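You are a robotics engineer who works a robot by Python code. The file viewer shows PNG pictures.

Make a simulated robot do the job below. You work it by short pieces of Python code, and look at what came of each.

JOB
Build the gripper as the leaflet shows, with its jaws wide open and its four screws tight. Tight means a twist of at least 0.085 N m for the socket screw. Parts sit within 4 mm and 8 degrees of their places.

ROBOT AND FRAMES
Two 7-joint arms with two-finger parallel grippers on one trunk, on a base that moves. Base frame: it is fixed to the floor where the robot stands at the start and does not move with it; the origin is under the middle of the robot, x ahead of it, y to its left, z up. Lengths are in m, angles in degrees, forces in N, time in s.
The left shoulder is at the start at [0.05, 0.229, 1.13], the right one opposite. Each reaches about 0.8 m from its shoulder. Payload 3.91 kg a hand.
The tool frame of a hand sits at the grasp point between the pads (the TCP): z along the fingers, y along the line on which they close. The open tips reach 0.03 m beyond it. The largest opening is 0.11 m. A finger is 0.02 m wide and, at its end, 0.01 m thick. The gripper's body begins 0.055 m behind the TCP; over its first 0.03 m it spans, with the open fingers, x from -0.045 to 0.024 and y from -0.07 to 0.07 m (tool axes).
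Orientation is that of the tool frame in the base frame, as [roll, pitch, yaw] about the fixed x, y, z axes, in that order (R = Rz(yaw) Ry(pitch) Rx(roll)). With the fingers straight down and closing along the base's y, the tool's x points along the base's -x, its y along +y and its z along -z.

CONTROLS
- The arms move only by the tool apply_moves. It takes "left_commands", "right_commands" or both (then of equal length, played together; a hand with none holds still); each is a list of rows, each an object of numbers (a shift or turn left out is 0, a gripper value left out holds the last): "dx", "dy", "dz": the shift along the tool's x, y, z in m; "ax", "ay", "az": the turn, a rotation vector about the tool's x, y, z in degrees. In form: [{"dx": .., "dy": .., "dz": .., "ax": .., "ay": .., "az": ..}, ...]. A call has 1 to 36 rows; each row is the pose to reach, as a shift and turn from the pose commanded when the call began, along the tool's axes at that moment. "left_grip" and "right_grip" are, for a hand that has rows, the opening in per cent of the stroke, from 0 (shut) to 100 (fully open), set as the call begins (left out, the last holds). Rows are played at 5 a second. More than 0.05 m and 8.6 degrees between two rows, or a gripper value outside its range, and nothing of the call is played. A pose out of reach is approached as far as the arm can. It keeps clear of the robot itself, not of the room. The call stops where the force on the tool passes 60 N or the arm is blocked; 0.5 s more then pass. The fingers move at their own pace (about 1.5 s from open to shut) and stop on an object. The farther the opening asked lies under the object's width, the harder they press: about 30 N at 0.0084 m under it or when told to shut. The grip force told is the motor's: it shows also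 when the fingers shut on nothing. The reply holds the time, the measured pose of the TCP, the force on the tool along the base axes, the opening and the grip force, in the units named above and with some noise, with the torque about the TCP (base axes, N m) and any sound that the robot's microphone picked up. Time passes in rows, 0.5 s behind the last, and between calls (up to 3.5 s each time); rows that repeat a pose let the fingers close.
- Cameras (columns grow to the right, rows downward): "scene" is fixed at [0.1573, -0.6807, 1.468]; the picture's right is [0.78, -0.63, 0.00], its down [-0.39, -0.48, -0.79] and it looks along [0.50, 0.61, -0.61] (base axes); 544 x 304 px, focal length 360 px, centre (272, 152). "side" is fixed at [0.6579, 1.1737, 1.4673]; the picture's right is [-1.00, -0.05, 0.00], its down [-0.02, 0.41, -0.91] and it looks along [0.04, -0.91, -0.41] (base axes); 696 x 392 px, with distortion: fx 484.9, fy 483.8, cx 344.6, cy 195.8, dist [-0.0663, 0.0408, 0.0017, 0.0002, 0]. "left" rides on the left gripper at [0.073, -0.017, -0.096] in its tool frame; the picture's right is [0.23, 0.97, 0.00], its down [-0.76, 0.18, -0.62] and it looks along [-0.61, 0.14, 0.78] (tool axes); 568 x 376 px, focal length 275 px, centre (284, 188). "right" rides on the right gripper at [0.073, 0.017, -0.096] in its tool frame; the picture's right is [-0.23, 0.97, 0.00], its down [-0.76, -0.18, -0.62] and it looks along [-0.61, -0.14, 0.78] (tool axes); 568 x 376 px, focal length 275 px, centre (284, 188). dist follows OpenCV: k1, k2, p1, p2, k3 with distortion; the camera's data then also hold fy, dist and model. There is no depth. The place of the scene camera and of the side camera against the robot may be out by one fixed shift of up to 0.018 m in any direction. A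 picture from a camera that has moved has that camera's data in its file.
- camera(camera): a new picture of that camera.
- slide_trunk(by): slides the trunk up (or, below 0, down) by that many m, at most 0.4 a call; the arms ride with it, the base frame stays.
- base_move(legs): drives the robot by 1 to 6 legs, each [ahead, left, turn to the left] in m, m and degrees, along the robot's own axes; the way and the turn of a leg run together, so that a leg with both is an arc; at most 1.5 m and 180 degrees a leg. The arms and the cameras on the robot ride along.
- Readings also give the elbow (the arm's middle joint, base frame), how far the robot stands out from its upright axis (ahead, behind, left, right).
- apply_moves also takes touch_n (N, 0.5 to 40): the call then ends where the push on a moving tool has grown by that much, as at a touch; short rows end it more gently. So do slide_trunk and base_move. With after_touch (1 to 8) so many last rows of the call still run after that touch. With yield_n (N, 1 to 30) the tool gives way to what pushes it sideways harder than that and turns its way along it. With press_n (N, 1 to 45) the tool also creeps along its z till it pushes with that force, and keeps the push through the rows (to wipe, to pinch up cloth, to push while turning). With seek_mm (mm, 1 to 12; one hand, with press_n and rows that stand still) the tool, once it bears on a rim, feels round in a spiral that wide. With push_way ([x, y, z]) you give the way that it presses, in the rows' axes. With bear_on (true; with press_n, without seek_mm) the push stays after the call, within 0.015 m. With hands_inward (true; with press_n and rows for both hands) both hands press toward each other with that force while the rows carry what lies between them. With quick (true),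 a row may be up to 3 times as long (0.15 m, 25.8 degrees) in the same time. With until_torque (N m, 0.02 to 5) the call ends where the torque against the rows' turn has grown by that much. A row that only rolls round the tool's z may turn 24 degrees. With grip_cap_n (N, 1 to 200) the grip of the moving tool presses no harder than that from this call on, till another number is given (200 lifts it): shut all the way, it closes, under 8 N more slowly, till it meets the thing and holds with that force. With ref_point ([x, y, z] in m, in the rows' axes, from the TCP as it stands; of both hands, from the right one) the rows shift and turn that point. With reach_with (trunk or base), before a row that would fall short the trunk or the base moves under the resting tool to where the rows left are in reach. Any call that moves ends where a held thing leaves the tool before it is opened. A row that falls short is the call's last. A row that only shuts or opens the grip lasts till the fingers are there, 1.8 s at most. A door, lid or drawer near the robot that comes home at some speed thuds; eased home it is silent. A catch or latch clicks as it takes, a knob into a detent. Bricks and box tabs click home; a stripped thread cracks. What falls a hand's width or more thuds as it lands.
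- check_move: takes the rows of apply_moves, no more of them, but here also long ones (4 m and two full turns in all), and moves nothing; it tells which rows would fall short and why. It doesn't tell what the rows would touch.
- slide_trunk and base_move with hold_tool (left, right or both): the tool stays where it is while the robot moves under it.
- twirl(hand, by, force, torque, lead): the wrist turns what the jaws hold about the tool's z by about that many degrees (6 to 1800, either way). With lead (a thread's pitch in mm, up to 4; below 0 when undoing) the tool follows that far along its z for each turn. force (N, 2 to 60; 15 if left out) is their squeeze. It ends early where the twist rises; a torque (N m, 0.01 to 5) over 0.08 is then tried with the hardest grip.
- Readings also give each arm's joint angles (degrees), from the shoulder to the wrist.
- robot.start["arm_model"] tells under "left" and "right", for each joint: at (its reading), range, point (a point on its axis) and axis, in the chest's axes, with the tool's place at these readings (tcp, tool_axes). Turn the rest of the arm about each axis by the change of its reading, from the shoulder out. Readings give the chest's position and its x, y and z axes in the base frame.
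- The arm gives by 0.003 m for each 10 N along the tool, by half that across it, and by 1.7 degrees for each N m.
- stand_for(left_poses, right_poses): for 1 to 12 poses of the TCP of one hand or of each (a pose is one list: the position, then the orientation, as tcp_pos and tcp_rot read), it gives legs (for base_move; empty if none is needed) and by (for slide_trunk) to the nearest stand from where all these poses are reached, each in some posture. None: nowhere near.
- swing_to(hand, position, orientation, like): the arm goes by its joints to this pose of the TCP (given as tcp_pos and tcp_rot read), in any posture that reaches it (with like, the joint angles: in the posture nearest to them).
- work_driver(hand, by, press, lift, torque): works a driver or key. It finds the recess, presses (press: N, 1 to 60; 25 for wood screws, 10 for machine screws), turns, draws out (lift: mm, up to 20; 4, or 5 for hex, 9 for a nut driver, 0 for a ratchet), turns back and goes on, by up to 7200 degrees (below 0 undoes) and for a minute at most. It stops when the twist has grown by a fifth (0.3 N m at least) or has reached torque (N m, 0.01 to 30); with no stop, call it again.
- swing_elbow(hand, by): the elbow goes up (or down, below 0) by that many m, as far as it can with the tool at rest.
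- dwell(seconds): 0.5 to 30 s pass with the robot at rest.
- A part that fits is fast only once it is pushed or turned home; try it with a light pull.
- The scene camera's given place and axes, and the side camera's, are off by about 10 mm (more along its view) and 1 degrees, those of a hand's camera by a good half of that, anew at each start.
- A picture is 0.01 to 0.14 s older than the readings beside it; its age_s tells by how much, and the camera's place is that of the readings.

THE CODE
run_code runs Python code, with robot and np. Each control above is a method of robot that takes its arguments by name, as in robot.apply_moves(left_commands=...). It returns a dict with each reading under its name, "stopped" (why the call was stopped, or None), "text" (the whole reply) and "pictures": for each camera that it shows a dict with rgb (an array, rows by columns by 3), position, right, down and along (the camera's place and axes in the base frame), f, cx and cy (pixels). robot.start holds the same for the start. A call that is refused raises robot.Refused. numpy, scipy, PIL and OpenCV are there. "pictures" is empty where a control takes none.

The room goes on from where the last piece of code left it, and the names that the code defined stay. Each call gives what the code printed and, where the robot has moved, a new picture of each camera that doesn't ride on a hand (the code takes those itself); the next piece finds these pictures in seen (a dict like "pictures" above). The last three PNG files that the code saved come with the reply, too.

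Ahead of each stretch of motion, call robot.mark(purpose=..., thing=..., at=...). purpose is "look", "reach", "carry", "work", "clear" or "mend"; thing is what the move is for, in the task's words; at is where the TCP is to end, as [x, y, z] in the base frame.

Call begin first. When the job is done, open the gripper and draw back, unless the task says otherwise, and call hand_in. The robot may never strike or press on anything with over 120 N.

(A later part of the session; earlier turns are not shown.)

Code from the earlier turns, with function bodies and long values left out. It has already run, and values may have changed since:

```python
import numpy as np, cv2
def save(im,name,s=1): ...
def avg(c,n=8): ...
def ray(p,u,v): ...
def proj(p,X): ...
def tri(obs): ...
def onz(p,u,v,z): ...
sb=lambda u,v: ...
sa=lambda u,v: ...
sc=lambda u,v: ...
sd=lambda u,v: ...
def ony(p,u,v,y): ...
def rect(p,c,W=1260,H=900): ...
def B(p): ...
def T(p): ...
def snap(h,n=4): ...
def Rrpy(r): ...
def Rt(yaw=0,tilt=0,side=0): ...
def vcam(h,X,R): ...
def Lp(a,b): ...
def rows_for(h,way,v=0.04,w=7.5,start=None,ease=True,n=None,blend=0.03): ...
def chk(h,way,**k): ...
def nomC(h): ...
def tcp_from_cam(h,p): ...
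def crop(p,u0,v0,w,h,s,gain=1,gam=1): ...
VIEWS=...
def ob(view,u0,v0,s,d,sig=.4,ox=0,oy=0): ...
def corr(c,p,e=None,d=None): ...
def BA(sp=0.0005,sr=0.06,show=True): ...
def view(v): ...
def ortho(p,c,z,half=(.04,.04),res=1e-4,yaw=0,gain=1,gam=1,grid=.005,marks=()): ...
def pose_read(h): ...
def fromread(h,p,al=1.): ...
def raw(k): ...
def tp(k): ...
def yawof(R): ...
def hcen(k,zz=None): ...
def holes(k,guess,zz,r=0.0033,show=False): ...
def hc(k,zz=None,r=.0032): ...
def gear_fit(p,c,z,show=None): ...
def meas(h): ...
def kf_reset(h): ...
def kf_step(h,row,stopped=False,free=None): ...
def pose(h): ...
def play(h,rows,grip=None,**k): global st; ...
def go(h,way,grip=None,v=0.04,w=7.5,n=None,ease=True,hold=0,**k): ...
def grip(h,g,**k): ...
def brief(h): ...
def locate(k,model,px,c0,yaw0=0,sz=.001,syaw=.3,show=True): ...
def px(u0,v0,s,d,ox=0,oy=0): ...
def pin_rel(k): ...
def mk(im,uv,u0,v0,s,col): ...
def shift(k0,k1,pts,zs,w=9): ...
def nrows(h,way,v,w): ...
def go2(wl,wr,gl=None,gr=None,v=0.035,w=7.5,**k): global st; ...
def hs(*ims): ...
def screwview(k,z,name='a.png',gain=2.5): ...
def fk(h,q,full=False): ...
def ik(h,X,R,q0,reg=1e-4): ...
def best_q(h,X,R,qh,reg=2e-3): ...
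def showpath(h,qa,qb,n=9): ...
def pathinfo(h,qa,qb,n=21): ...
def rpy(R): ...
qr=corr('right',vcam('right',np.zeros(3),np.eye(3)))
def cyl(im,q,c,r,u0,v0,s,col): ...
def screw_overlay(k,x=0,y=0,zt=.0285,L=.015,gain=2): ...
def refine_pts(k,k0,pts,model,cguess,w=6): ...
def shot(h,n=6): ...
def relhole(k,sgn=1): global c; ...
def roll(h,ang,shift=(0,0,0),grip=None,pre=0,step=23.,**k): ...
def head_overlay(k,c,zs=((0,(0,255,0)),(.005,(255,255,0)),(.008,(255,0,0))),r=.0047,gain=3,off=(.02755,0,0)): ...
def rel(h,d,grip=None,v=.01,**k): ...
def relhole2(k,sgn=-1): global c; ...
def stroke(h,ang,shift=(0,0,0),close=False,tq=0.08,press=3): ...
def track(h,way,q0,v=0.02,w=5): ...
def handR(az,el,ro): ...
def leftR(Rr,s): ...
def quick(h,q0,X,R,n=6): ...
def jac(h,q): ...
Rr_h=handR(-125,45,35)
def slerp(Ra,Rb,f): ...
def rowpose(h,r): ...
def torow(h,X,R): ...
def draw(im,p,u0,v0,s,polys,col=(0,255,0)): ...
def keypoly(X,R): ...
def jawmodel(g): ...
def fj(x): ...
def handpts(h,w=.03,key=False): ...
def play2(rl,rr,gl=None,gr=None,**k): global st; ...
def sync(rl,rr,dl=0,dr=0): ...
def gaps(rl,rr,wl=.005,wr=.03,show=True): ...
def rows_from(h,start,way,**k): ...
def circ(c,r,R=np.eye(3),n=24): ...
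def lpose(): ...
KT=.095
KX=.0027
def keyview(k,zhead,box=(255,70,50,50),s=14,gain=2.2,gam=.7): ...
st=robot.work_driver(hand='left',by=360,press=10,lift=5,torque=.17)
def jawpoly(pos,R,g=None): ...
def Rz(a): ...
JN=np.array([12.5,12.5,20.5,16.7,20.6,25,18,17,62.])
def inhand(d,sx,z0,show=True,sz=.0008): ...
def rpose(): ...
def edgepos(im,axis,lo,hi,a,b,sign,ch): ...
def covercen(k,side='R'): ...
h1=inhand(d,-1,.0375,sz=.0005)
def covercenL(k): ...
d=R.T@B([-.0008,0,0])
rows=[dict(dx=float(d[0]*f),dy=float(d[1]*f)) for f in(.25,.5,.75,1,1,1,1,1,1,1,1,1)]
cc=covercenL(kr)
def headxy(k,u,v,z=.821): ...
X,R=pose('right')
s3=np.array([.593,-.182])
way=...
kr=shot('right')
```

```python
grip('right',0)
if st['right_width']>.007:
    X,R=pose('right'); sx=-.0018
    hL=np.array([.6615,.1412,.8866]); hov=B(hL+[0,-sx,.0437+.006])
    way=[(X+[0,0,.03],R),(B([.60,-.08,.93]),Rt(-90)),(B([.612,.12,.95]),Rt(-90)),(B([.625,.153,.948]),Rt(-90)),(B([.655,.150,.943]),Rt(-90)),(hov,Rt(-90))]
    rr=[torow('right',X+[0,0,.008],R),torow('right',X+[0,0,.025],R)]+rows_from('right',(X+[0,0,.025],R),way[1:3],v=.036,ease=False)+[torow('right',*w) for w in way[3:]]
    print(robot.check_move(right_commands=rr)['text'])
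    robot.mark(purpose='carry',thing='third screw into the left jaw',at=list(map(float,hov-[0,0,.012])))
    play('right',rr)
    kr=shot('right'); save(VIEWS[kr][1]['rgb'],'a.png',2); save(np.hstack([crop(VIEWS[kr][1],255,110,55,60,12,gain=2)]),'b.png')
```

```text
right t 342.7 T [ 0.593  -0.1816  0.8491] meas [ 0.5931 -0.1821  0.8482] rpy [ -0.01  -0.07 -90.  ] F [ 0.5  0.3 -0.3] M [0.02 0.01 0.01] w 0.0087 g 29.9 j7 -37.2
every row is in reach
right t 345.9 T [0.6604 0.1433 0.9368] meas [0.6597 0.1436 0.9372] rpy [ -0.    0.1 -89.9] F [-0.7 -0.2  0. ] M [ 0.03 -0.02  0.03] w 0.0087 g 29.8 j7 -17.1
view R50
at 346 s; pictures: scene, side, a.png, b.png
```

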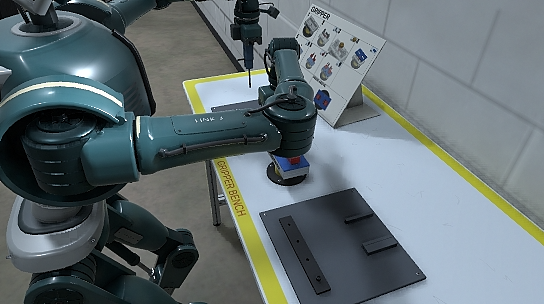

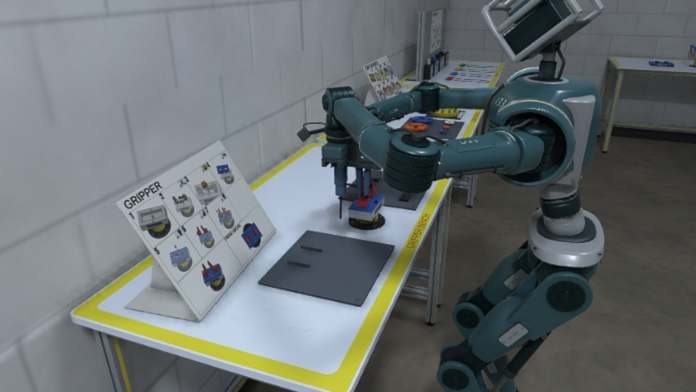

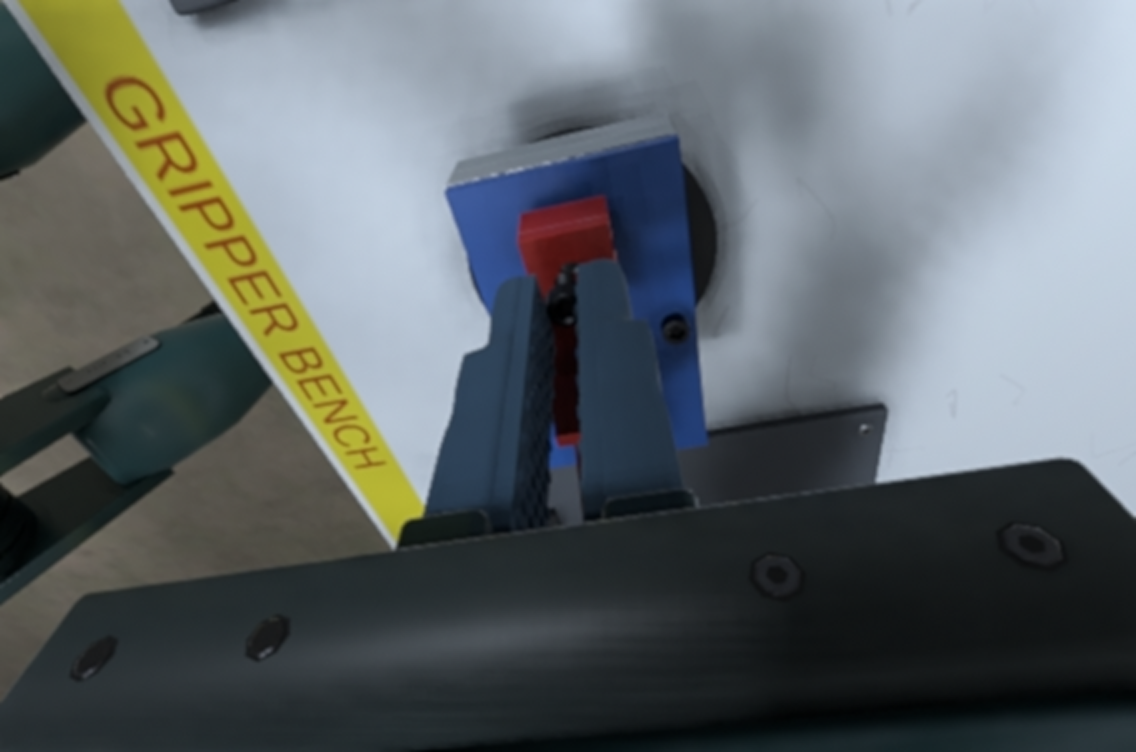

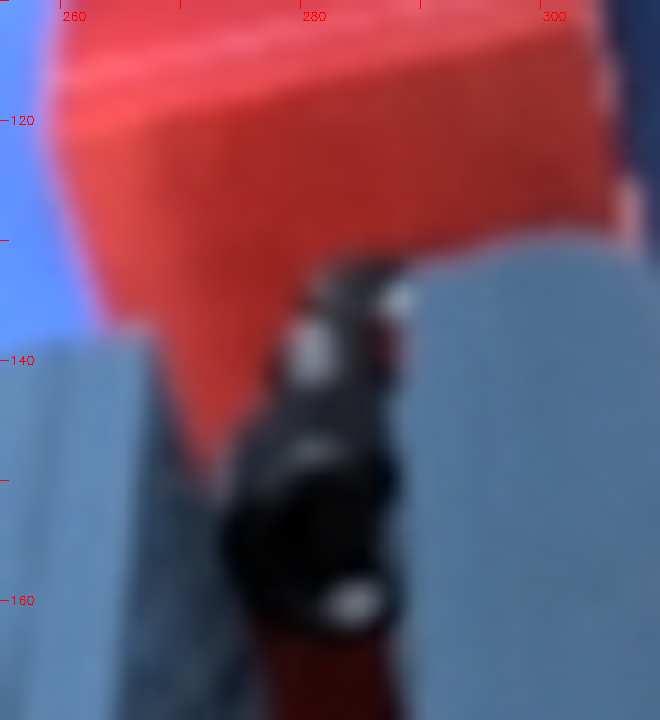

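```python
p=raw('R50')
def screwpoly(X,R,x,zt,y=0):
    return [circ(X+R@np.array([x,y,zt]),.0045,R),circ(X+R@np.array([x,y,zt+.0055]),.0045,R),circ(X+R@np.array([x,y,zt+.016]),.0025,R)]
X,R=rpose()
d=px(255,110,12,{'to-':(48,138)}); 
im=crop(p,250,92,70,80,10,gain=1.8); im0=im.copy()
draw(im,p,250,92,10,screwpoly(X,R,-.0018,.0277),(255,255,0))
save(np.hstack([im0,im]),'a.png')
save(ortho(p,(.6615,.1412),.8866,half=(.02,.025),res=6e-5,gain=1.8,marks=[T(X+R@np.array([-.0018,0,.0437]))]),'b.png'); print(T(X+R@np.array([-.0018,0,.0437])))
```

```text
[0.6599 0.1418 0.8934]
at 346 s; pictures: a.png, b.png
```

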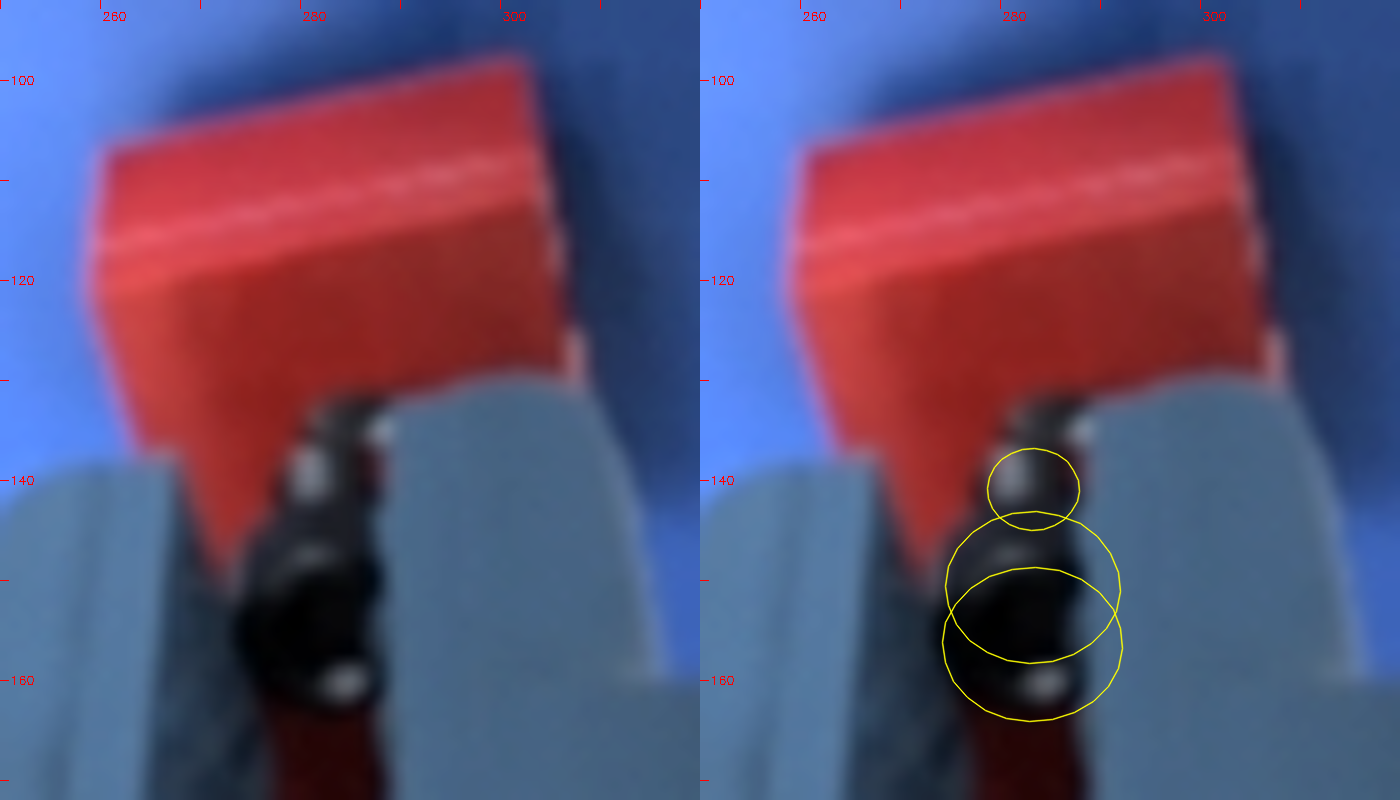

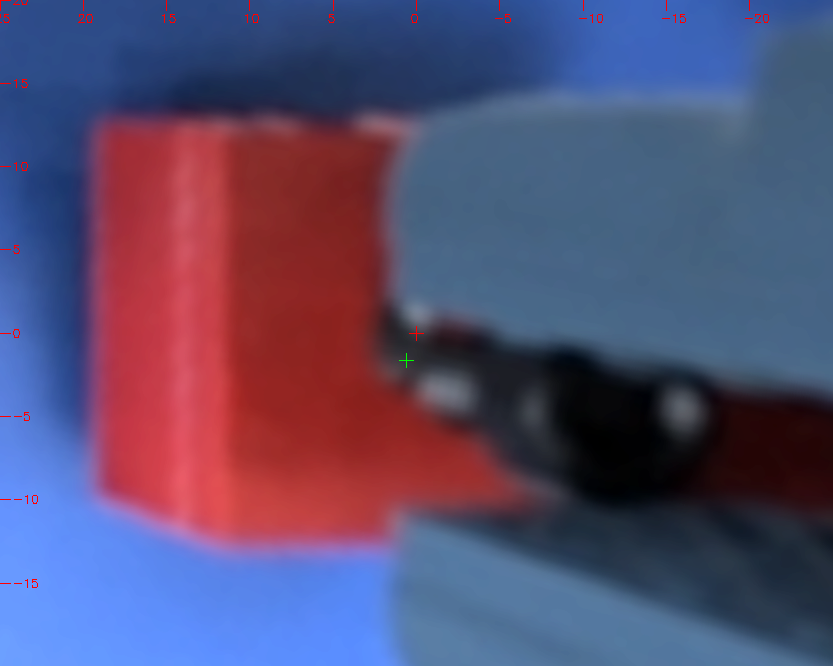

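```python
X,R=pose('right')
go('right',[(X+B([.0015,-.0010,-.0045]),R)],v=.003)
kr=shot('right'); p=raw(kr); X,R=rpose(); tipo=np.array([-.0014,-.0004,.0437]); print('tip',T(X+R@tipo))
im=crop(p,250,92,70,80,10,gain=1.8); im0=im.copy()
draw(im,p,250,92,10,screwpoly(X,R,-.0014,.0277,-.0004),(255,255,0)); save(np.hstack([im0,im]),'a.png')
save(ortho(p,(.6615,.1412),.8866,half=(.02,.025),res=6e-5,gain=1.8,marks=[T(X+R@tipo)]),'b.png')
```

```text
right t 346.8 T [0.6623 0.1424 0.9324] meas [0.6629 0.1426 0.9326] rpy [  0.03   0.14 -89.84] F [0.1 0.3 0. ] M [0.04 0.01 0.  ] w 0.0087 g 30.4 j7 -17.6
view R51
tip [0.6624 0.1413 0.8888]
at 347 s; pictures: scene, side, a.png, b.png
```

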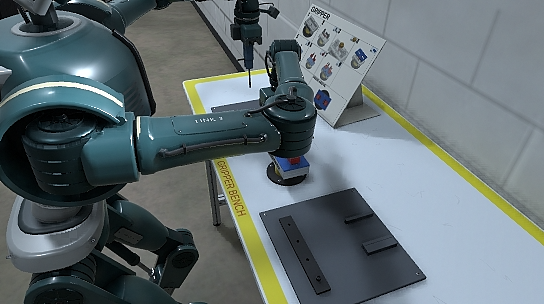

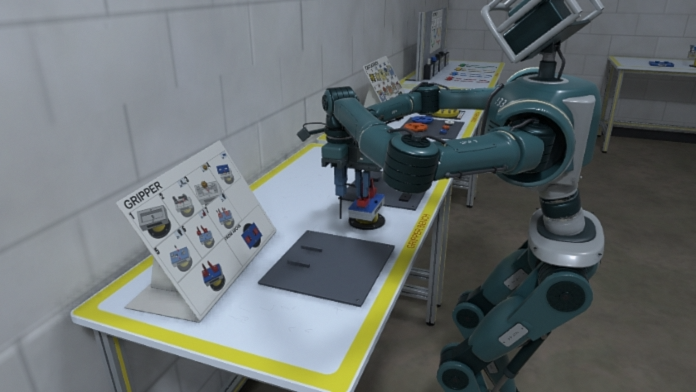

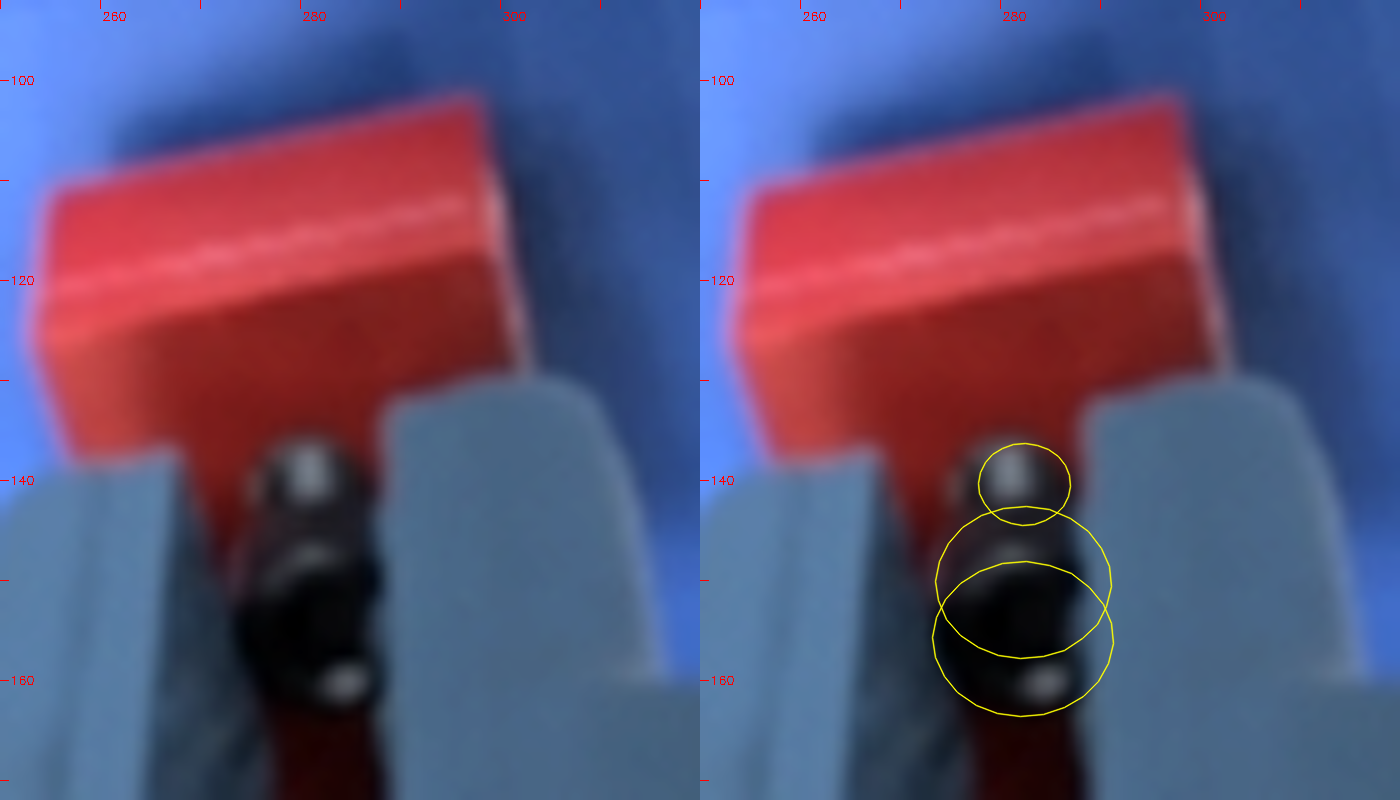

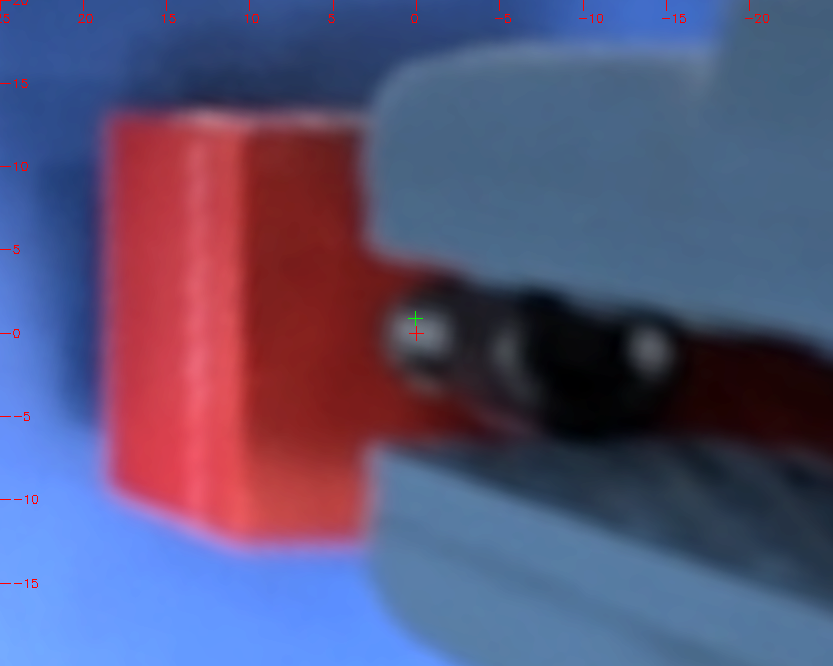

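```python
X,R=pose('right')
go('right',[(X+B([-.0006,-.0009,-.001]),R),(X+B([-.0006,-.0009,-.012]),R)],v=.0015,touch_n=3)
kr=shot('right'); p=raw(kr); X,R=rpose(); print('tip',T(X+R@tipo))
im=crop(p,250,92,70,80,10,gain=1.8); im0=im.copy()
draw(im,p,250,92,10,screwpoly(X,R,-.0014,.0277,-.0004),(255,255,0)); save(np.hstack([im0,im]),'a.png')
save(ortho(p,(.6615,.1412),.8866,half=(.02,.025),res=6e-5,gain=1.8,marks=[T(X+R@tipo)]),'b.png')
```

```text
right t 349.1 T [0.6619 0.1415 0.9243] meas [0.6622 0.1415 0.9243] rpy [  0.06   0.15 -89.78] F [ 0.4  0.1 -0.1] M [ 0.02 -0.06  0.  ] w 0.0087 g 30.2 j7 -17.5
   ["stopped in row 9 (right hand): the force on the tool changed by as much as was asked; the commanded pose now lies on the row's line, as far along as the tool got"]
view R52
tip [0.6618 0.1402 0.8806]
at 349 s; pictures: scene, side, a.png, b.png
```

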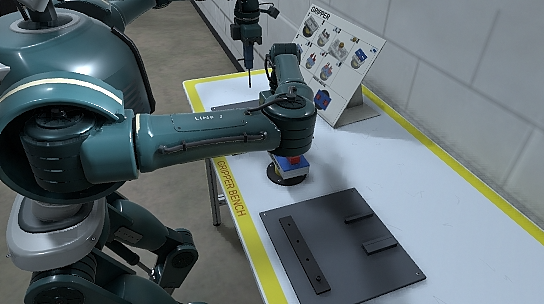

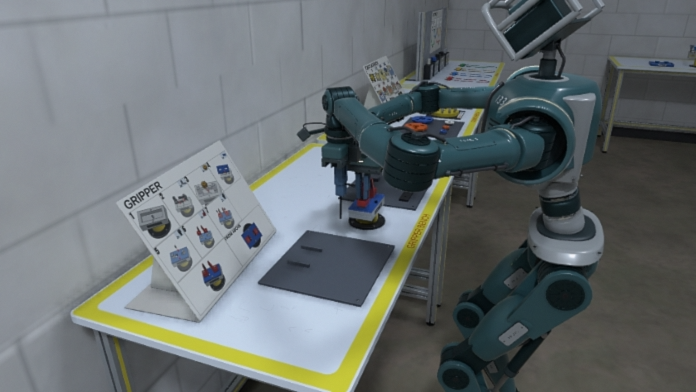

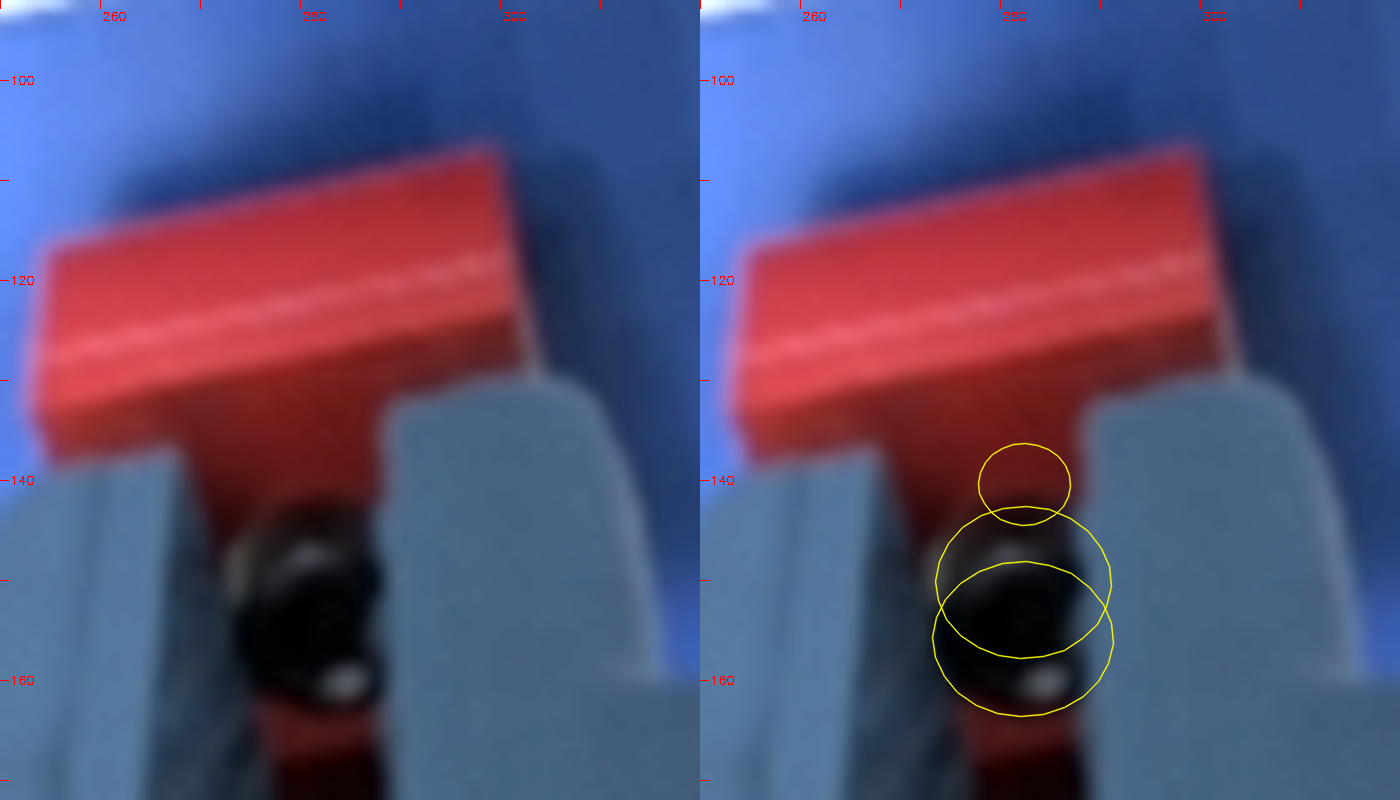

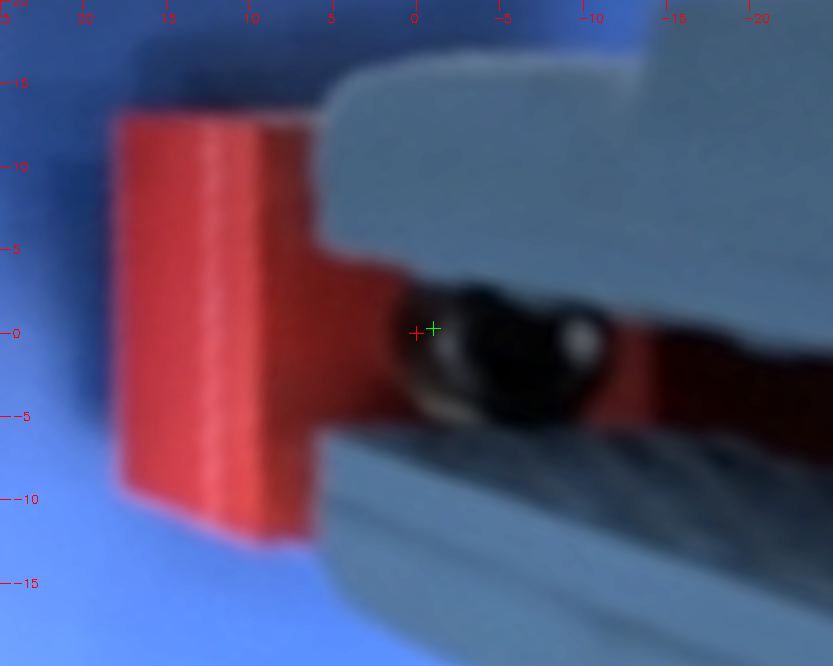

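```python
print(headxy('R48',598/2,412/2),headxy('R48',564/2,286/2),headxy('R49',605/2,458/2))
s4=np.array([.5926,-.2335])
X,R=pose('right')
robot.mark(purpose='clear',thing='third screw',at=list(map(float,X+[0,0,.055])))
grip('right',21)
kr=shot('right'); save(crop(VIEWS[kr][1],245,100,80,80,10,gain=1.8),'a.png')
g4=B([s4[0],s4[1]-.002,.8498])
way=[(X+B([0,.003,.03]),R),(B([.659,.143,.98]),Rt(-90)),(B([.642,.04,.98]),Rt(-90)),(B([.596,-.22,.905]),Rt(-90)),(g4+[0,0,.022],Rt(-90))]
rr=rows_for('right',way,v=.034)+[torow('right',g4+[0,0,z],Rt(-90)) for z in(.011,.004,0)]
print(robot.check_move(right_commands=rr)['text'])
robot.mark(purpose='reach',thing='fourth screw',at=list(map(float,g4)))
play('right',rr)
kr=shot('right'); print(T(rpose()[0]))
save(ortho(raw(kr),s4,.821,half=(.02,.02),res=6e-5,gain=2.5,gam=.8,marks=[T(rpose()[0])]),'b.png')
```

```text
[ 0.5925 -0.2322  0.821 ] [ 0.5922 -0.184   0.821 ] [ 0.5933 -0.2374  0.821 ]
right t 349.6 T [0.6619 0.1415 0.9243] meas [0.6622 0.1414 0.9243] rpy [  0.06   0.15 -89.78] F [-0.1  0.1 -0.4] M [ 0.02 -0.02 -0.04] w 0.023 g 0.1 j7 -17.5
view R53
every row is in reach
right t 353.7 T [ 0.5916 -0.2344  0.8499] meas [ 0.591  -0.2337  0.8499] rpy [ -0.02  -0.03 -90.03] F [-0.3  0.3 -0.3] M [ 0.01 -0.01 -0.01] w 0.023 g 0.1 j7 -46.4
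view R54
[ 0.5912 -0.2339  0.8499]
at 354 s; pictures: scene, side, a.png, b.png
```

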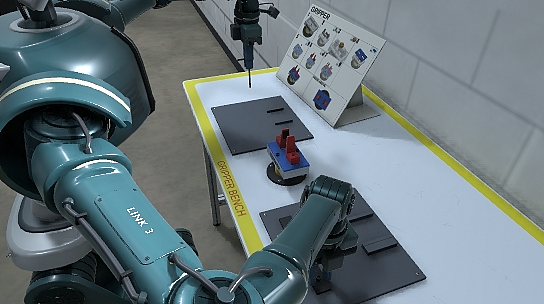

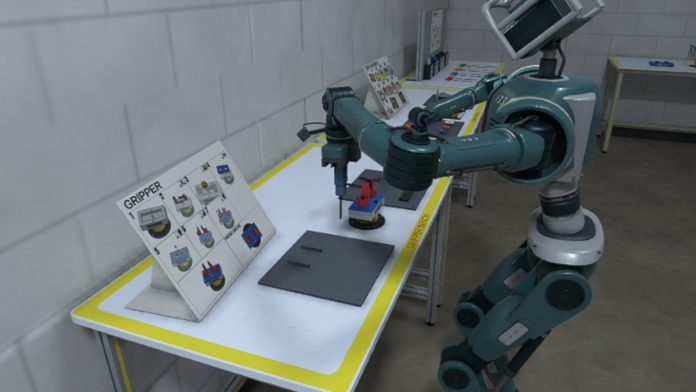

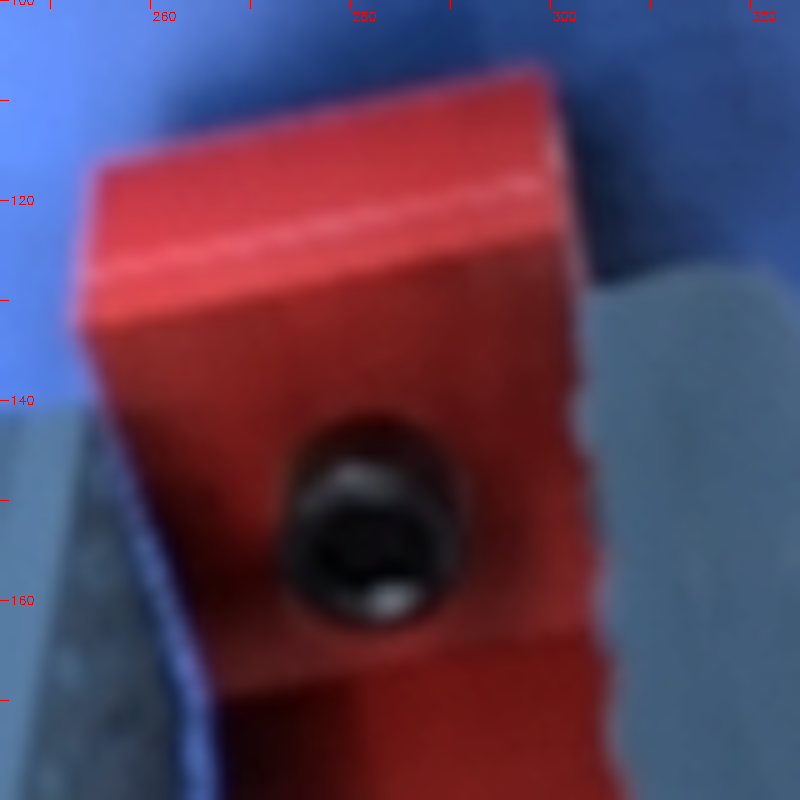

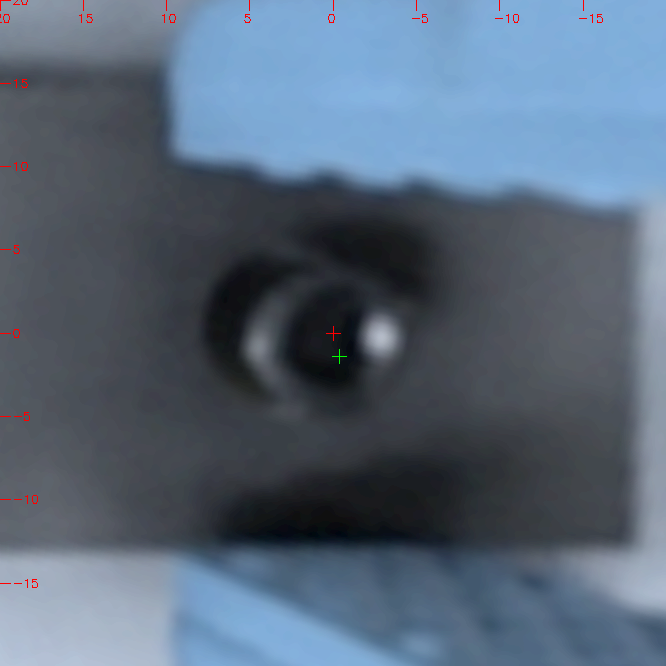

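```python
X,R=pose('right')
go('right',[(X+B([.001,-.0013,-.0008]),R)],v=.003)
kr=shot('right'); Xp=rpose()[0]; print(T(Xp))
save(ortho(raw(kr),s4,.821,half=(.02,.02),res=6e-5,gain=2.5,gam=.8,marks=[T(Xp)]),'b.png')
grip('right',0)
kr=shot('right'); im=crop(VIEWS[kr][1],255,110,55,60,12,gain=2.5); im0=im.copy()
draw(im,qr,255,110,12,screwpoly(np.zeros(3),np.eye(3),.002,T(Xp)[2]-.821,-.0004),(255,255,0)); save(np.hstack([im0,im]),'a.png')
```

```text
right t 354.4 T [ 0.5926 -0.2359  0.8492] meas [ 0.5926 -0.2363  0.8493] rpy [ -0.01  -0.06 -90.06] F [0.4 0.  0. ] M [ 0.02 -0.    0.02] w 0.023 g 0.0 j7 -46.9
view R55
[ 0.5926 -0.2362  0.8493]
right t 354.9 T [ 0.5926 -0.2359  0.8492] meas [ 0.5924 -0.236   0.8496] rpy [ -0.01  -0.06 -90.06] F [-0.2  0.  -0.2] M [ 0.02  0.01 -0.01] w 0.0087 g 29.9 j7 -46.8
view R56
at 355 s; pictures: scene, side, b.png, a.png
```

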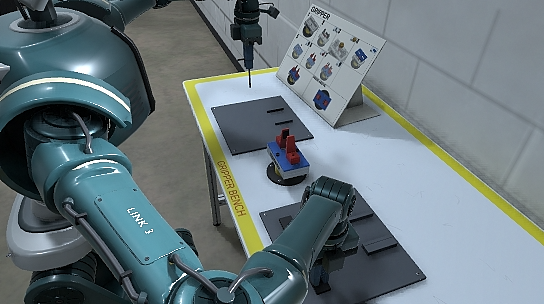

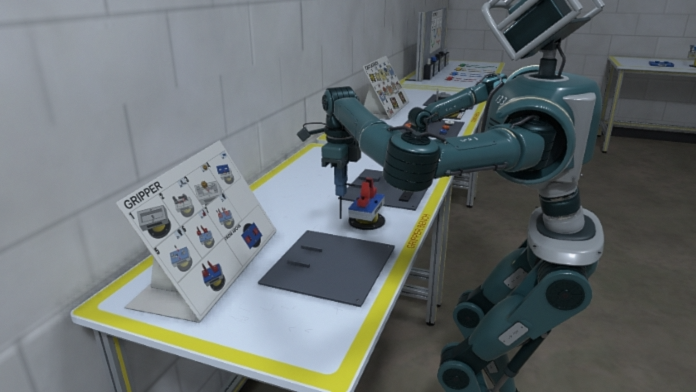

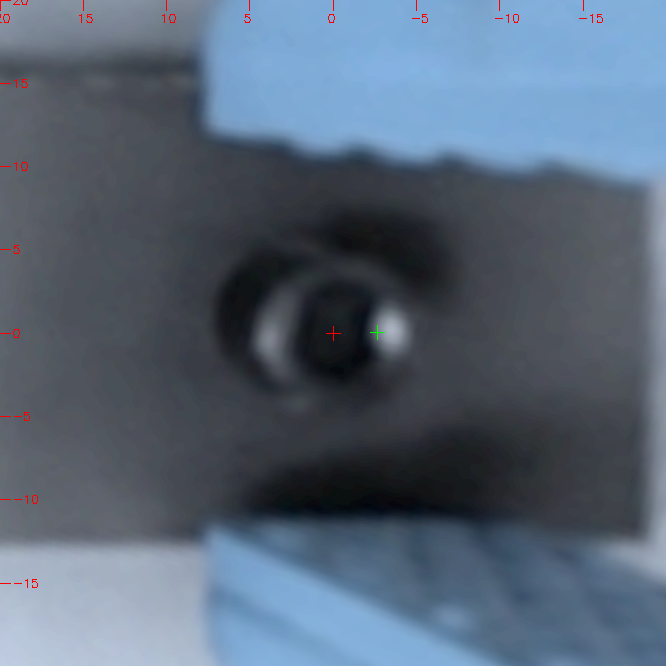

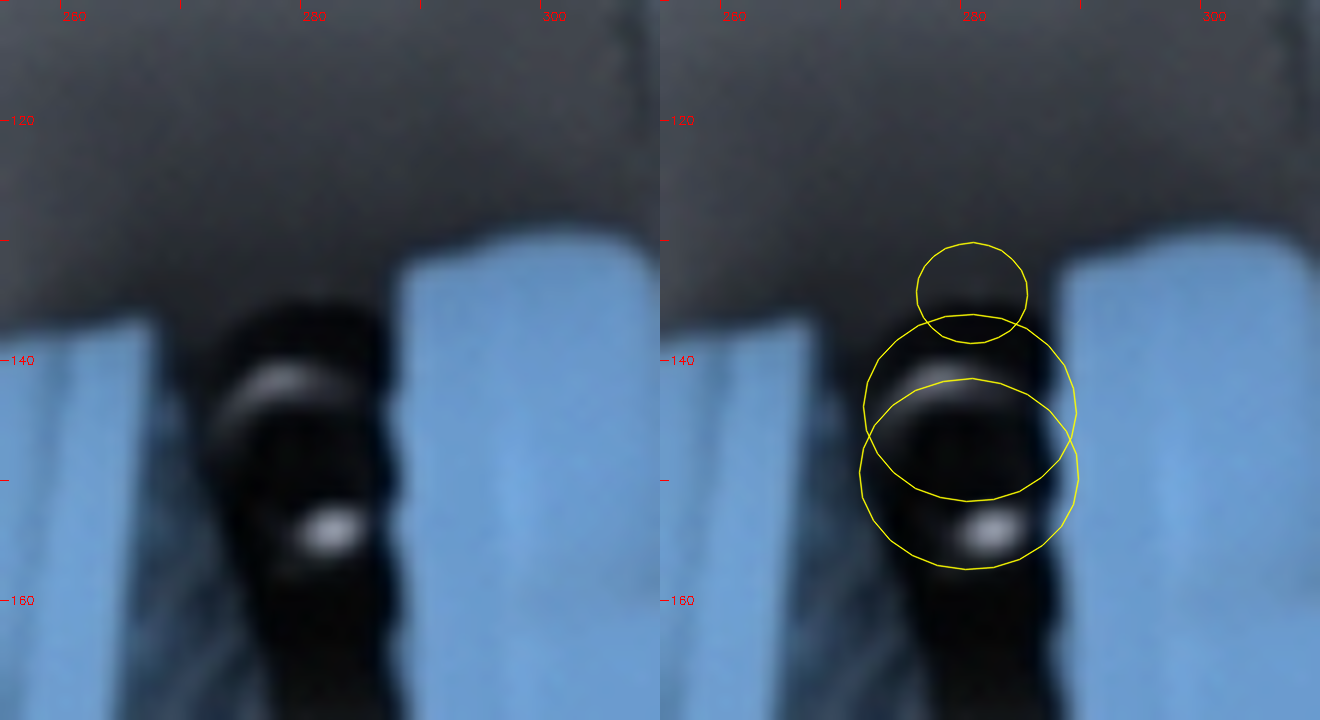

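```python
tipo=np.array([.0023,-.0004,.0443]); X,R=pose('right'); Rp=Rt(-90)
hR=np.array([.6613,.0612,.8866]); hov=B(hR+[0,0,.005])-Rp@tipo
rr=[torow('right',X+[0,0,.008],R),torow('right',X+[0,0,.025],R)]+rows_from('right',(X+[0,0,.025],R),[(B([.62,-.13,.925]),Rp),(B([.655,.005,.948]),Rp)],v=.036,ease=False)+[torow('right',hov+B(d),Rp) for d in([-.002,-.028,.008],[0,-.011,.004],[0,-.003,.001],[0,0,0])]
print(robot.check_move(right_commands=rr)['text'])
robot.mark(purpose='carry',thing='fourth screw into the right jaw',at=list(map(float,hov-[0,0,.011])))
play('right',rr)
kr=shot('right'); p=raw(kr); X,R=rpose(); print('tip',T(X+R@tipo)); save(VIEWS[kr][1]['rgb'],'a.png',2)
im=crop(p,240,65,75,95,9,gain=1.7); im0=im.copy()
draw(im,p,240,65,9,jawpoly(B([hR[0],hR[1],.8696]),Rz(90),JN)); draw(im,p,240,65,9,screwpoly(X,R,.0023,.0283,-.0004),(255,255,0)); save(np.hstack([im0,im]),'b.png')
```

```text
every row is in reach
right t 358.0 T [0.6614 0.0585 0.9365] meas [0.6612 0.0582 0.9369] rpy [ -0.03  -0.03 -90.03] F [-0.4 -0.3 -0.2] M [-0.   -0.02 -0.01] w 0.0087 g 30.8 j7 -19.2
view R57
tip [0.6609 0.0605 0.8925]
at 358 s; pictures: scene, side, a.png, b.png
```

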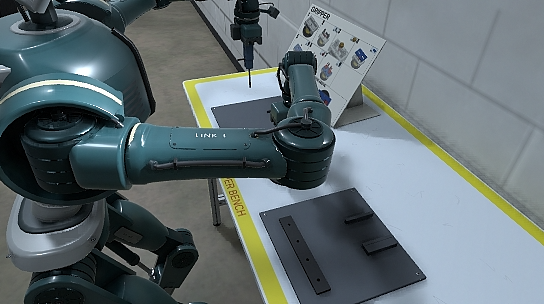

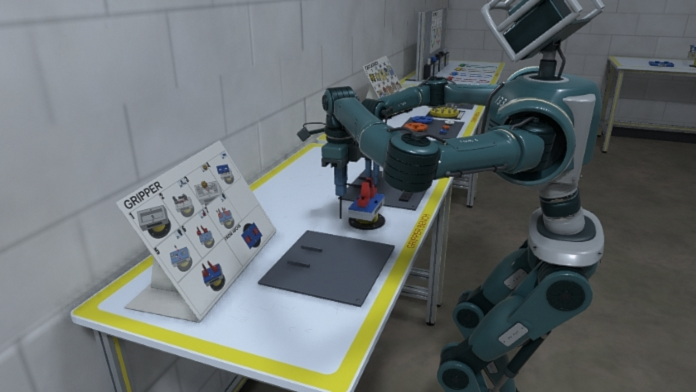

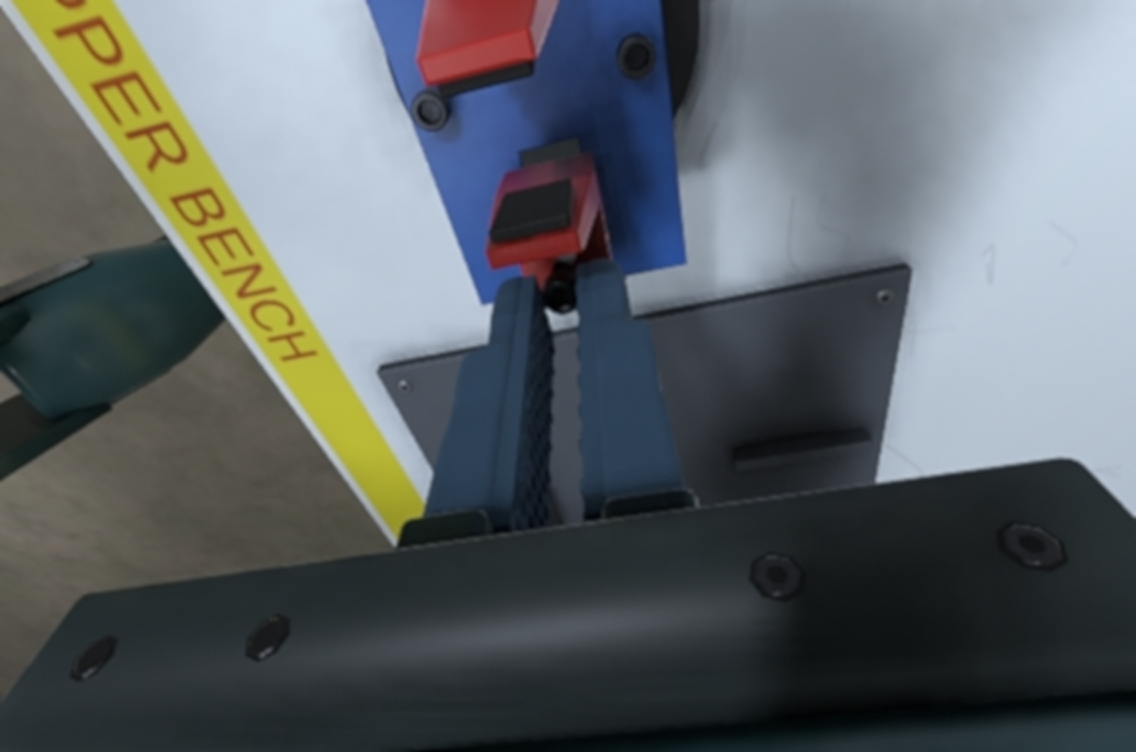

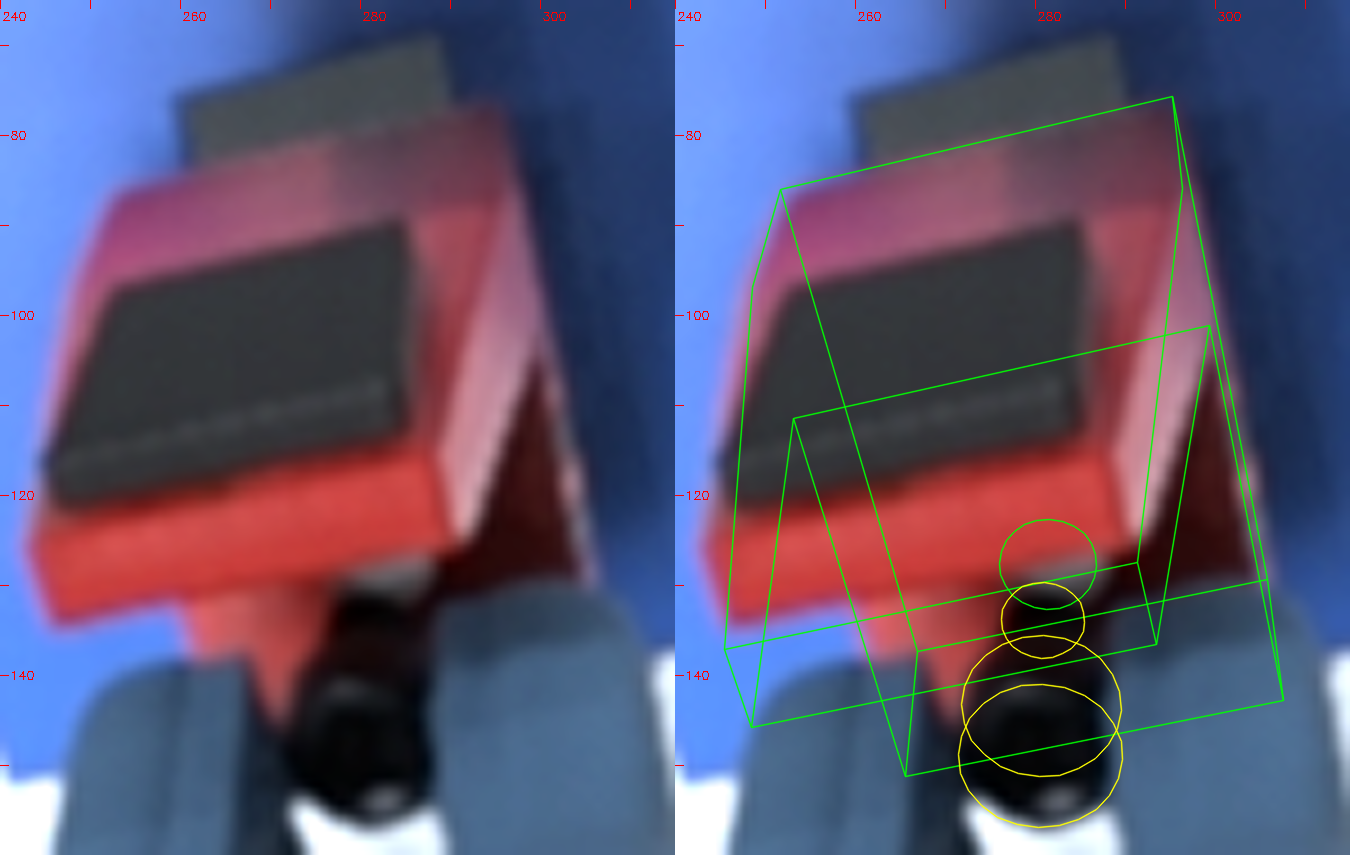

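```python
X,R=pose('right')
go('right',[(X+B([.0004,.0010,-.003]),R),(X+B([.0004,.0010,-.015]),R)],v=.0017,touch_n=3)
kr=shot('right'); p=raw(kr); X,R=rpose(); print('tip',T(X+R@tipo))
im=crop(p,240,75,75,95,9,gain=1.7); im0=im.copy()
draw(im,p,240,75,9,jawpoly(B([hR[0],hR[1],.8696]),Rz(90),JN)); draw(im,p,240,75,9,screwpoly(X,R,.0023,.0283,-.0004),(255,255,0)); save(np.hstack([im0,im]),'b.png')
```

```text
right t 360.6 T [0.6616 0.0594 0.9246] meas [0.6612 0.0591 0.9247] rpy [ -0.02  -0.06 -90.05] F [-0.4 -0.9  0.7] M [-0.01 -0.03  0.01] w 0.0087 g 29.6 j7 -19.3
   ["stopped in row 10 (right hand): the force on the tool changed by as much as was asked; the commanded pose now lies on the row's line, as far along as the tool got"]
view R58
tip [0.6609 0.0614 0.8803]
at 361 s; pictures: scene, side, b.png
```

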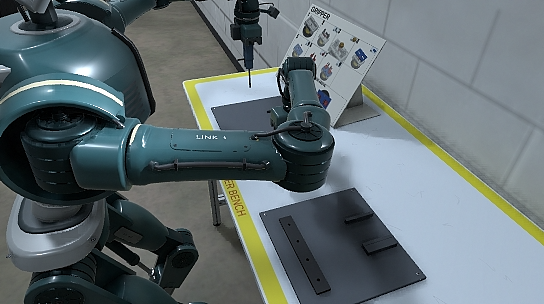

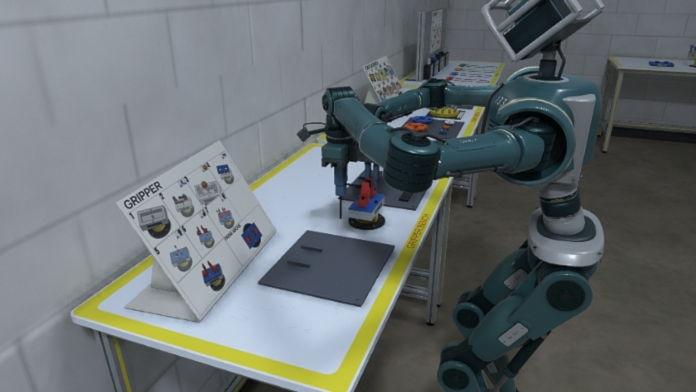

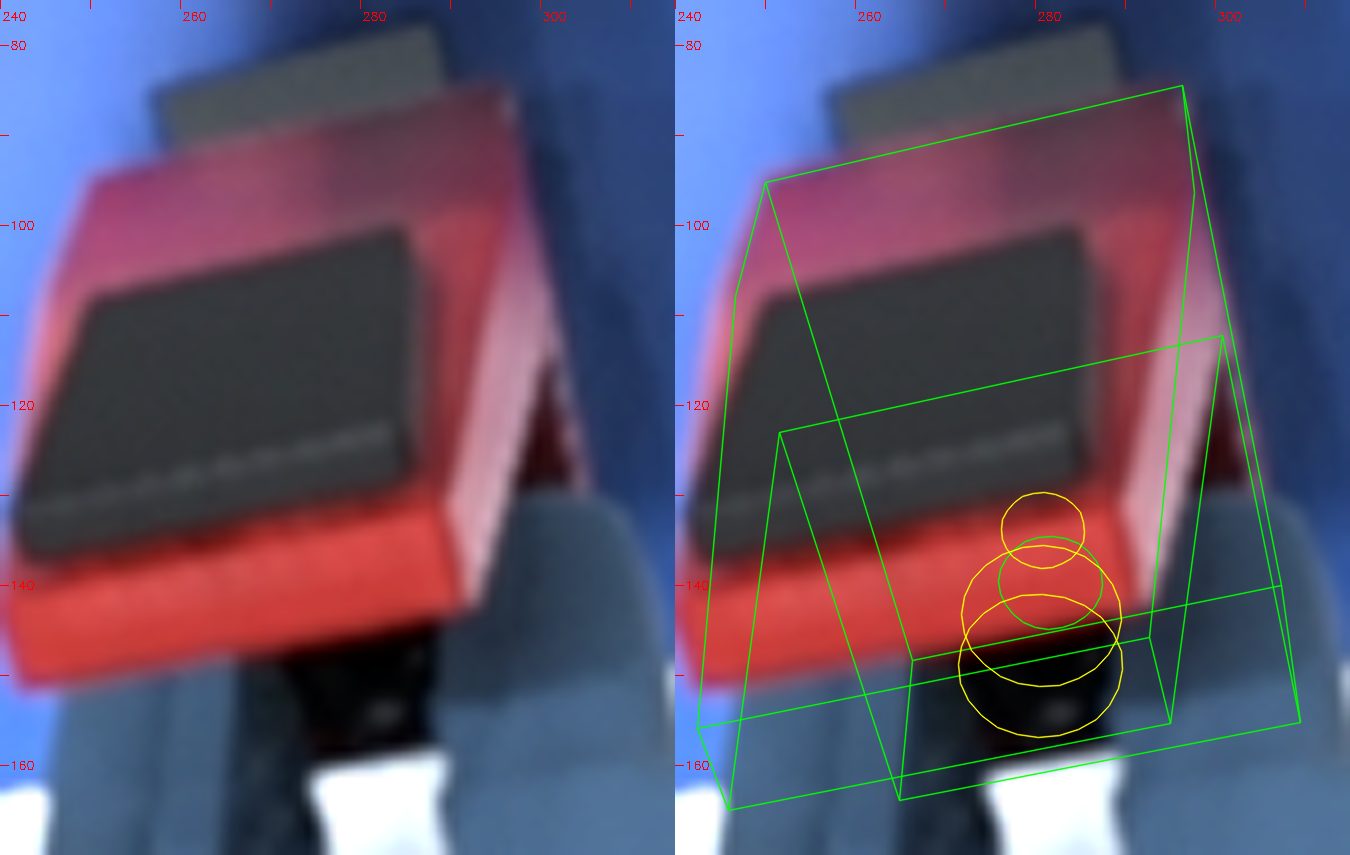

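```python
X,R=pose('right')
RW=B([.67,-.17,.98])
robot.mark(purpose='clear',thing='fourth screw',at=list(map(float,RW)))
grip('right',23)
wr=[(X+B([0,-.025,.012]),R),(B([.665,-.07,.96]),Rt(-80)),(RW,slerp(Rt(-90),Rr_h,.5))]
rr=rows_for('right',wr,v=.03,w=8)
tl=B([.6621-KX,.1441,.8966+.007+KT]); Rl=Rt(180)
rl=rows_for('left',[(tl+B([-.002,.03,.015]),Rl)],v=.028,ease=False)+[torow('left',tl+B(d),Rl) for d in([0,.012,.009],[0,.003,.003],[0,0,0])]
rl,rr=sync(rl,rr,dl=3); gaps(rl,rr,wr=.025,show=False)
robot.mark(purpose='carry',thing="hex key to the left jaw's screw",at=list(map(float,tl)))
play2(rl,rr)
kl=shot('left'); save(VIEWS[kl][1]['rgb'],'a.png',2); save(keyview(kl,.8966),'b.png')
print(st['left_joint angles'],st['right_joint angles'])
```

```text
right t 361.5 T [0.6616 0.0594 0.9246] meas [0.6612 0.059  0.9247] rpy [ -0.02  -0.06 -90.05] F [0.1 0.3 0.2] M [-0.02  0.    0.03] w 0.0247 g 0.1 j7 -19.3
[0.149 0.176 0.204 0.204 0.205 0.182 0.163 0.146 0.131 0.121 0.125 0.142 0.147]
every row is in reach
left t 364.6 T [0.6584 0.144  0.9985] meas [0.6575 0.144  0.9985] rpy [  0.03  -0.06 179.94] F [-1.1 -0.6 -0.8] M [0.02 0.03 0.02] w 0.0046 g 29.9 j7 70.5
right t 364.6 T [ 0.6704 -0.1705  0.9785] meas [ 0.6708 -0.171   0.9777] rpy [  3.05 -32.   -30.11] F [-0.7  0.4  0.2] M [-0.02  0.    0.  ] w 0.0247 g 0.1 j7 -84.6
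view L48
tip [0.6603 0.1439 0.9035] under [0.6603 0.1439 0.8966]
[92.7, 22.3, -88.2, 92.7, -87.2, 92.7, 70.5] [92.7, 57.3, -97.0, 121.0, -123.5, 84.7, -84.6]
at 365 s; pictures: scene, side, a.png, b.png
```

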